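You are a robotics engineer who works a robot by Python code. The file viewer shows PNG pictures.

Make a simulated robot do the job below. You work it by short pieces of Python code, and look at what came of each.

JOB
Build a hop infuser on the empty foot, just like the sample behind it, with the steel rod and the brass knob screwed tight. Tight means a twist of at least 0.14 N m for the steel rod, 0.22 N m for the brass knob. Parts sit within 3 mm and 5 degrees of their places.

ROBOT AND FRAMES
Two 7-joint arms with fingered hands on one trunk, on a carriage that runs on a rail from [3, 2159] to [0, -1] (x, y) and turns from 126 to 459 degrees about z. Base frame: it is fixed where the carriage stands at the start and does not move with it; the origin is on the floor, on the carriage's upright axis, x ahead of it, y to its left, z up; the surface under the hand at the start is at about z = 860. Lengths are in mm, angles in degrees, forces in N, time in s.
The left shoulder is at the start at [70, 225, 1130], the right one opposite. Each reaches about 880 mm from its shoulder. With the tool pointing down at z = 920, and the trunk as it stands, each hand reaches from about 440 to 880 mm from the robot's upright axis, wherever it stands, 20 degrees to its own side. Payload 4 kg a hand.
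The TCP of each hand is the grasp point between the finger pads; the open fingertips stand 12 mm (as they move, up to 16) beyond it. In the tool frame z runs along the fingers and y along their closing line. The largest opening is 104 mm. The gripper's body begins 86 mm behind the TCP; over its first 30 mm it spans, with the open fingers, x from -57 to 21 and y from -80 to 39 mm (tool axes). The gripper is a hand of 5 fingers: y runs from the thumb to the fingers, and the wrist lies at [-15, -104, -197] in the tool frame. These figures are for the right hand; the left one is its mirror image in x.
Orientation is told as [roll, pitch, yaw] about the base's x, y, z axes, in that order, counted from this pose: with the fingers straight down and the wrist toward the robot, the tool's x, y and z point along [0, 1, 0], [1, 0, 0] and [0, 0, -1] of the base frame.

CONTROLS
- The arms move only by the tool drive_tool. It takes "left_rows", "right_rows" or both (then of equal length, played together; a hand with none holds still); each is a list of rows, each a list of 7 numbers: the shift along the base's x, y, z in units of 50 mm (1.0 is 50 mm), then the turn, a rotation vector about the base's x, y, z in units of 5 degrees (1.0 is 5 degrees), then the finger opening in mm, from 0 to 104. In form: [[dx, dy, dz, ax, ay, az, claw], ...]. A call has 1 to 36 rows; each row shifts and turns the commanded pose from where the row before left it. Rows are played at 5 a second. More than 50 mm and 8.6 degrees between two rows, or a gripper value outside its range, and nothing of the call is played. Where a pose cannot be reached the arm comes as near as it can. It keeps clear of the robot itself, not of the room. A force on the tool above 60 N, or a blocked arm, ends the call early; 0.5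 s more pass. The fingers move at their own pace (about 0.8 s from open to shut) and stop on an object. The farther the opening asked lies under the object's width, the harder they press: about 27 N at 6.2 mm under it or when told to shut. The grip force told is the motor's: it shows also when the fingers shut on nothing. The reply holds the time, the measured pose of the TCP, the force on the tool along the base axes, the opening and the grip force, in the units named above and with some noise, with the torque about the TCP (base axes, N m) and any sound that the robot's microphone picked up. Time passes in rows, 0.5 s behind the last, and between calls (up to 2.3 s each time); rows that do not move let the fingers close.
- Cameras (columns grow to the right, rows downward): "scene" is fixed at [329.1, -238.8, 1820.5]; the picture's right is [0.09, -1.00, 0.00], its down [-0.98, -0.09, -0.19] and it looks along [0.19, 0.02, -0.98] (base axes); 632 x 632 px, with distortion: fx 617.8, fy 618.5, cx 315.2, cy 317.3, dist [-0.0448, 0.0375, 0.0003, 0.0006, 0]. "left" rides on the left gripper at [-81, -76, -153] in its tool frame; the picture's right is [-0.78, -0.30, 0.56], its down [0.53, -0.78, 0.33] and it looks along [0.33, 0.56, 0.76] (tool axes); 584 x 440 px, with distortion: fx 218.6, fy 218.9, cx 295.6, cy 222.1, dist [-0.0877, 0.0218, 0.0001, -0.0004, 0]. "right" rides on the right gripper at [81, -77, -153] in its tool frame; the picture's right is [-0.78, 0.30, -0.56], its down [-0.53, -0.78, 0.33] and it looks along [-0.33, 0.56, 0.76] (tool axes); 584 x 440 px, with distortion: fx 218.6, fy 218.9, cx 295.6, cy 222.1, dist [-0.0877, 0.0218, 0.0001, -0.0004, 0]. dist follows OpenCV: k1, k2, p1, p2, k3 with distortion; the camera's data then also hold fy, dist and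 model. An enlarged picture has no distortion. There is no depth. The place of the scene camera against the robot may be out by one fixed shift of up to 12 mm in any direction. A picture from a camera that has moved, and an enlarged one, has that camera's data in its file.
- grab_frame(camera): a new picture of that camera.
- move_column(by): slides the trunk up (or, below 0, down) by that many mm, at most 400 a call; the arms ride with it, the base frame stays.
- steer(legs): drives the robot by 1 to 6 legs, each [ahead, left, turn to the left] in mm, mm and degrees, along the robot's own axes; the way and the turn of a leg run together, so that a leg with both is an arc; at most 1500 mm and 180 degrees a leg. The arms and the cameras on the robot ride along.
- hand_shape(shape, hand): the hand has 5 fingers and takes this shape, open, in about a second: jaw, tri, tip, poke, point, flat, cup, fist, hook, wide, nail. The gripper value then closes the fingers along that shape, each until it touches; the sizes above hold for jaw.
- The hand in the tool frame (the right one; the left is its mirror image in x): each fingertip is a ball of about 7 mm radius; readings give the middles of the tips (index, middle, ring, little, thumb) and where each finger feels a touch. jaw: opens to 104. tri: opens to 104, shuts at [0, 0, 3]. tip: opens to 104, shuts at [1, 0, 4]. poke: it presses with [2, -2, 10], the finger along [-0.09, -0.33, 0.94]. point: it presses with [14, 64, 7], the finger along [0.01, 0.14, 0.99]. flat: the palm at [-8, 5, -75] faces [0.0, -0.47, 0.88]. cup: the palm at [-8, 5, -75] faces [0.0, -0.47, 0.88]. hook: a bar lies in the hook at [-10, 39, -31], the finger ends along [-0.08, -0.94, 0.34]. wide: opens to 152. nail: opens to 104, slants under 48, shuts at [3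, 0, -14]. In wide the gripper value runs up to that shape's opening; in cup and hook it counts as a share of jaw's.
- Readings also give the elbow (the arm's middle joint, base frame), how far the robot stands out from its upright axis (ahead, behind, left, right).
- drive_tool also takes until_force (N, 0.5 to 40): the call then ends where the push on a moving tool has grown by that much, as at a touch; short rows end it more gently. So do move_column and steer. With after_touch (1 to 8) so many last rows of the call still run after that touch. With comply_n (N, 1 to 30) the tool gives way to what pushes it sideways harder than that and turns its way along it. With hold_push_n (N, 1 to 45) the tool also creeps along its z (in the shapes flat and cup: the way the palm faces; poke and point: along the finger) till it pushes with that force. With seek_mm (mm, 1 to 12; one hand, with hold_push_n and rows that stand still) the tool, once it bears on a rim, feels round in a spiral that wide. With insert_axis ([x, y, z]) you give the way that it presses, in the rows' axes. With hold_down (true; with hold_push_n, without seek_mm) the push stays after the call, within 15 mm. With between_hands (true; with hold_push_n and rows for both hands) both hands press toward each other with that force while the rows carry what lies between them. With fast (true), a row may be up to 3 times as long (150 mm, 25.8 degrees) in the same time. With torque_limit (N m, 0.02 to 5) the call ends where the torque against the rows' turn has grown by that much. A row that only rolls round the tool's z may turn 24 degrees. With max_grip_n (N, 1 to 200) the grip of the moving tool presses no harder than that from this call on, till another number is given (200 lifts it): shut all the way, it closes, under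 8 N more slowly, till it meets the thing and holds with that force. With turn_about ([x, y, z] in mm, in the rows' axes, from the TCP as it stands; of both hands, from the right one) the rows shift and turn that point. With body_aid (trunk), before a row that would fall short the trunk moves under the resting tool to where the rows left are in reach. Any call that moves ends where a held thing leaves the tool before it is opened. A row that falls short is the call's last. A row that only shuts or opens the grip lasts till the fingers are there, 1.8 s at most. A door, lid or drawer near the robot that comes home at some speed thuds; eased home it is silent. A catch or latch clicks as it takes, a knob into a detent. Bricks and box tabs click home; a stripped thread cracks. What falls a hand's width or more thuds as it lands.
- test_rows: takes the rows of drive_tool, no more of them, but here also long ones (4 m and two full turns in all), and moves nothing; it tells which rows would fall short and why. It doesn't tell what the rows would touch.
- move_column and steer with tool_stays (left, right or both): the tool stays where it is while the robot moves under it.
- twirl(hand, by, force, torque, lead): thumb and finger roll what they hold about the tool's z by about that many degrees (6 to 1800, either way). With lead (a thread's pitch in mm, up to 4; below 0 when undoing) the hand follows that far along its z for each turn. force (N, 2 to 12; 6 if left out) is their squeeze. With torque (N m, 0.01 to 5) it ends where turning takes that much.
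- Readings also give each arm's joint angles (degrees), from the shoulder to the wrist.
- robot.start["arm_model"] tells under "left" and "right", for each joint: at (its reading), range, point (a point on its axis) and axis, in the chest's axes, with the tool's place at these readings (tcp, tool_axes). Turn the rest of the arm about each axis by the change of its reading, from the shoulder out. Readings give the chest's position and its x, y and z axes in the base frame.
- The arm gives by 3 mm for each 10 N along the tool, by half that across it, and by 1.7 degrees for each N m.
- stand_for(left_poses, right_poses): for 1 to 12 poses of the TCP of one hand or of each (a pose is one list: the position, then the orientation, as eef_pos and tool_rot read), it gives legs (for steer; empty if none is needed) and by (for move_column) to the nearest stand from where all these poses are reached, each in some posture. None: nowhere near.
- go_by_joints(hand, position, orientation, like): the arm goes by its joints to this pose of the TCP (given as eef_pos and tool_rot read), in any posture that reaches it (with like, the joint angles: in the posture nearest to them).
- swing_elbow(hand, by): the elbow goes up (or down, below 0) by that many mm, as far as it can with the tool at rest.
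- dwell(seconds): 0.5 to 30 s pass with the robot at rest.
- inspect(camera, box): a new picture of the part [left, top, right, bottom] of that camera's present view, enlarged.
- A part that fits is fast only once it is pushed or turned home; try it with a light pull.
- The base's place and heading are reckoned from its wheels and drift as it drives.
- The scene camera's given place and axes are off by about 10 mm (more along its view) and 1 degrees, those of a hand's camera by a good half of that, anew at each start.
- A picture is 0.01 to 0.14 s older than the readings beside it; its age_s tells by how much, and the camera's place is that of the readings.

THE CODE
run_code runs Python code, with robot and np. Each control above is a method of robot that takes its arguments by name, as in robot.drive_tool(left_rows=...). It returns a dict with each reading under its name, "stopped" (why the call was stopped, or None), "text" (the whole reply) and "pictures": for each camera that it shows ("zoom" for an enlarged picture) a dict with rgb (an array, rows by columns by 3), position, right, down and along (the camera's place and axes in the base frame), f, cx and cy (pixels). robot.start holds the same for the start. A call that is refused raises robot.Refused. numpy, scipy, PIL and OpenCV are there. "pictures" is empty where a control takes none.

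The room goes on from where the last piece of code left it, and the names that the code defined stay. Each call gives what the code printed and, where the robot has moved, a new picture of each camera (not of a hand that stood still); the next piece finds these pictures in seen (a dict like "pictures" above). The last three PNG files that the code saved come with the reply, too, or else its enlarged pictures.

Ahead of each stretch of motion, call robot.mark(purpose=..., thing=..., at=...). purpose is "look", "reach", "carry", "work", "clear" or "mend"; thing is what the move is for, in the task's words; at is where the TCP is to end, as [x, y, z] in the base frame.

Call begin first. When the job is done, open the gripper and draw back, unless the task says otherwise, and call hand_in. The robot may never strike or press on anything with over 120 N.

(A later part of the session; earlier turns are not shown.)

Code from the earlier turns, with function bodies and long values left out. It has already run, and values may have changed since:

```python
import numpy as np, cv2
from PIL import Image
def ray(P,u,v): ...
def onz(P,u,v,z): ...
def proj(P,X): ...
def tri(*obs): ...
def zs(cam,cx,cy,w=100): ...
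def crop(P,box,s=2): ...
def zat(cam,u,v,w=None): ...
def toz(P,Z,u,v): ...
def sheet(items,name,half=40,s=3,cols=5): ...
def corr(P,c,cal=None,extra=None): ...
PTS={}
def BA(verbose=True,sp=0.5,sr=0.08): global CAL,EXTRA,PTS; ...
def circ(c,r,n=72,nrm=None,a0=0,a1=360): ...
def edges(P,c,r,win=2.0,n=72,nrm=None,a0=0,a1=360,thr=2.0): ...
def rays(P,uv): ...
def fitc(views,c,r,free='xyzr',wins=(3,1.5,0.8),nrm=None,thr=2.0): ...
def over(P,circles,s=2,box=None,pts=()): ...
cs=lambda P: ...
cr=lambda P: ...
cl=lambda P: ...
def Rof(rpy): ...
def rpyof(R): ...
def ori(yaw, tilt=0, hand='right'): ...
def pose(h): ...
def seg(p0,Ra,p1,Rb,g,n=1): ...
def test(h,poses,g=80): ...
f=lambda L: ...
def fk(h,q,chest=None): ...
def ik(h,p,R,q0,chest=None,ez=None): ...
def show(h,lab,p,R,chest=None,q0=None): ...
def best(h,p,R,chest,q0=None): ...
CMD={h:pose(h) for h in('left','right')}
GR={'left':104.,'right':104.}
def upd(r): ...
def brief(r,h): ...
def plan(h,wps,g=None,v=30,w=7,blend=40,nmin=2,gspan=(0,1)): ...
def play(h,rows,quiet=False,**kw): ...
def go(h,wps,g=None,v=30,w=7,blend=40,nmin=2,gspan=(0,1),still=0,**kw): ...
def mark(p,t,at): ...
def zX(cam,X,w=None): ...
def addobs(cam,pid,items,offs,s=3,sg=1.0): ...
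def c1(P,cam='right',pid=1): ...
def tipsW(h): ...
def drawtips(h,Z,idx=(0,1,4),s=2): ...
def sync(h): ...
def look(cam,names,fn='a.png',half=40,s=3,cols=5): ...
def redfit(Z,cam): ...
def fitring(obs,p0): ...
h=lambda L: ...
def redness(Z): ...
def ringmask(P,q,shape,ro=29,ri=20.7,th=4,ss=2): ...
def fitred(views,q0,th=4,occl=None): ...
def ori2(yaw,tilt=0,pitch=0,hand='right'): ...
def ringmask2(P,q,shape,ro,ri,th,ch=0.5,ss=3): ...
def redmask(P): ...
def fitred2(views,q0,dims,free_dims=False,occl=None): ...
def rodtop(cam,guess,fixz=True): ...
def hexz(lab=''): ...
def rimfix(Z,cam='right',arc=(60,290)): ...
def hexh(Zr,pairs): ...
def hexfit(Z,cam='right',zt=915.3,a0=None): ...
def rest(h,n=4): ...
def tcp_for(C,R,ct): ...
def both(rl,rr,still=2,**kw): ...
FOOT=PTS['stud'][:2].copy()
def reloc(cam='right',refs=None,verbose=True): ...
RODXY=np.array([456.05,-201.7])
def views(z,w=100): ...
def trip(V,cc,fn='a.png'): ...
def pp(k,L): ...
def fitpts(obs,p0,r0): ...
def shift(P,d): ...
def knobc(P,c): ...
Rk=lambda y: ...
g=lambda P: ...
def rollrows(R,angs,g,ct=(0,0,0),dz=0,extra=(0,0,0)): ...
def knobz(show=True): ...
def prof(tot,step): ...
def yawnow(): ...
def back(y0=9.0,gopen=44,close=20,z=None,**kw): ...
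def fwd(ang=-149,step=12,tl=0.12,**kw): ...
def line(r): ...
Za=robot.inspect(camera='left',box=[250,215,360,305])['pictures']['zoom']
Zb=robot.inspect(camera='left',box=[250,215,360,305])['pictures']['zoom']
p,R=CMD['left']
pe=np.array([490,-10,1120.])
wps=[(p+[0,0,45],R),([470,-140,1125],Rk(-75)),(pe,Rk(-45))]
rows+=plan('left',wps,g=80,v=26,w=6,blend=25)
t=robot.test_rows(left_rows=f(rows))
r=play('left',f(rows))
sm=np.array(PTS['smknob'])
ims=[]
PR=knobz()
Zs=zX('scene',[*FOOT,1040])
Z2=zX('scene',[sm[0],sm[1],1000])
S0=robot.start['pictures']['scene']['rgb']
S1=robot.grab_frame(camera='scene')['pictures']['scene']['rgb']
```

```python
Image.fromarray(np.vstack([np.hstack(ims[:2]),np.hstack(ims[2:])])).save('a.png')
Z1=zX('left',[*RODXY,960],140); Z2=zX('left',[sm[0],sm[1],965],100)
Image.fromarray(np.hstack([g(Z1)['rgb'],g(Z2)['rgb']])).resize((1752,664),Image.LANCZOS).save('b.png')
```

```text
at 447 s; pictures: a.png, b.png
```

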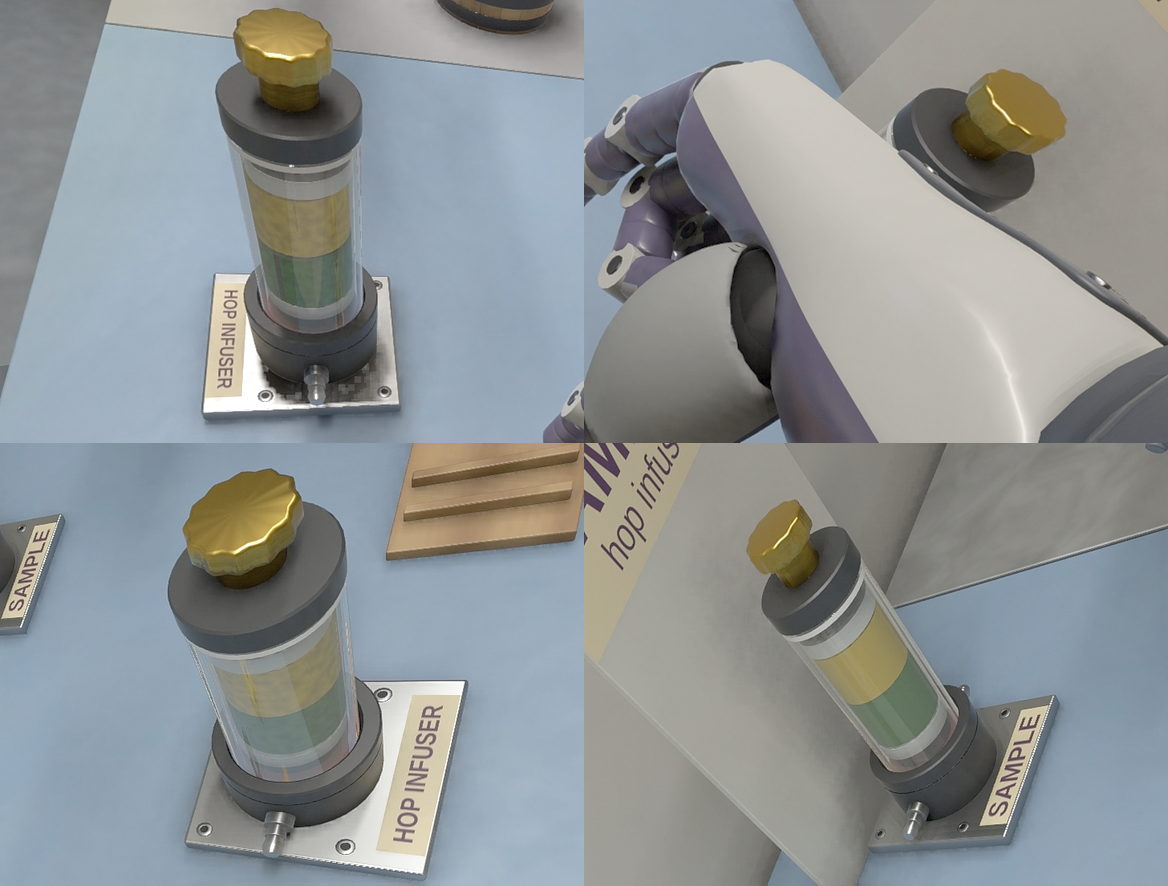

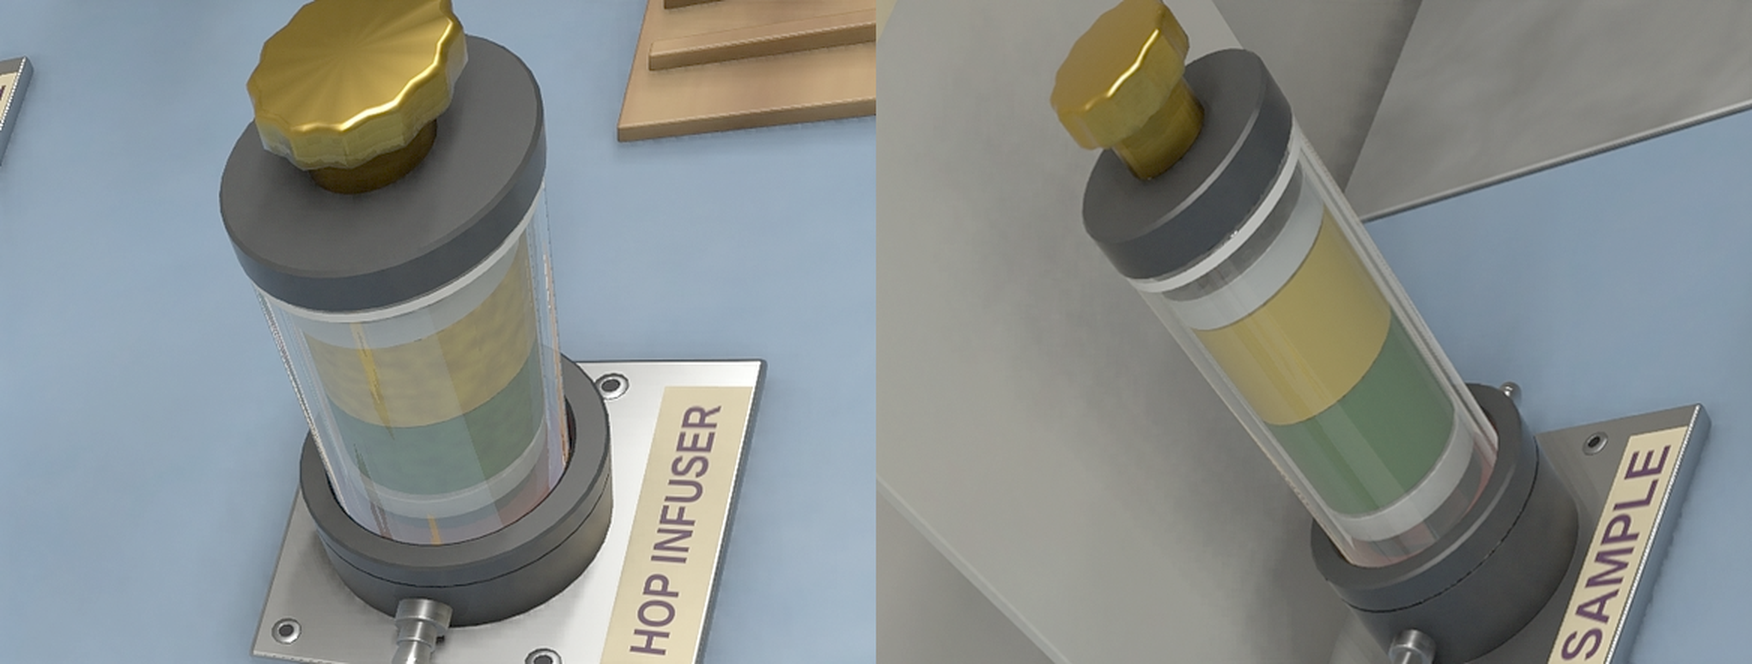

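Request:
hand_in()

```text
Handed in.
```

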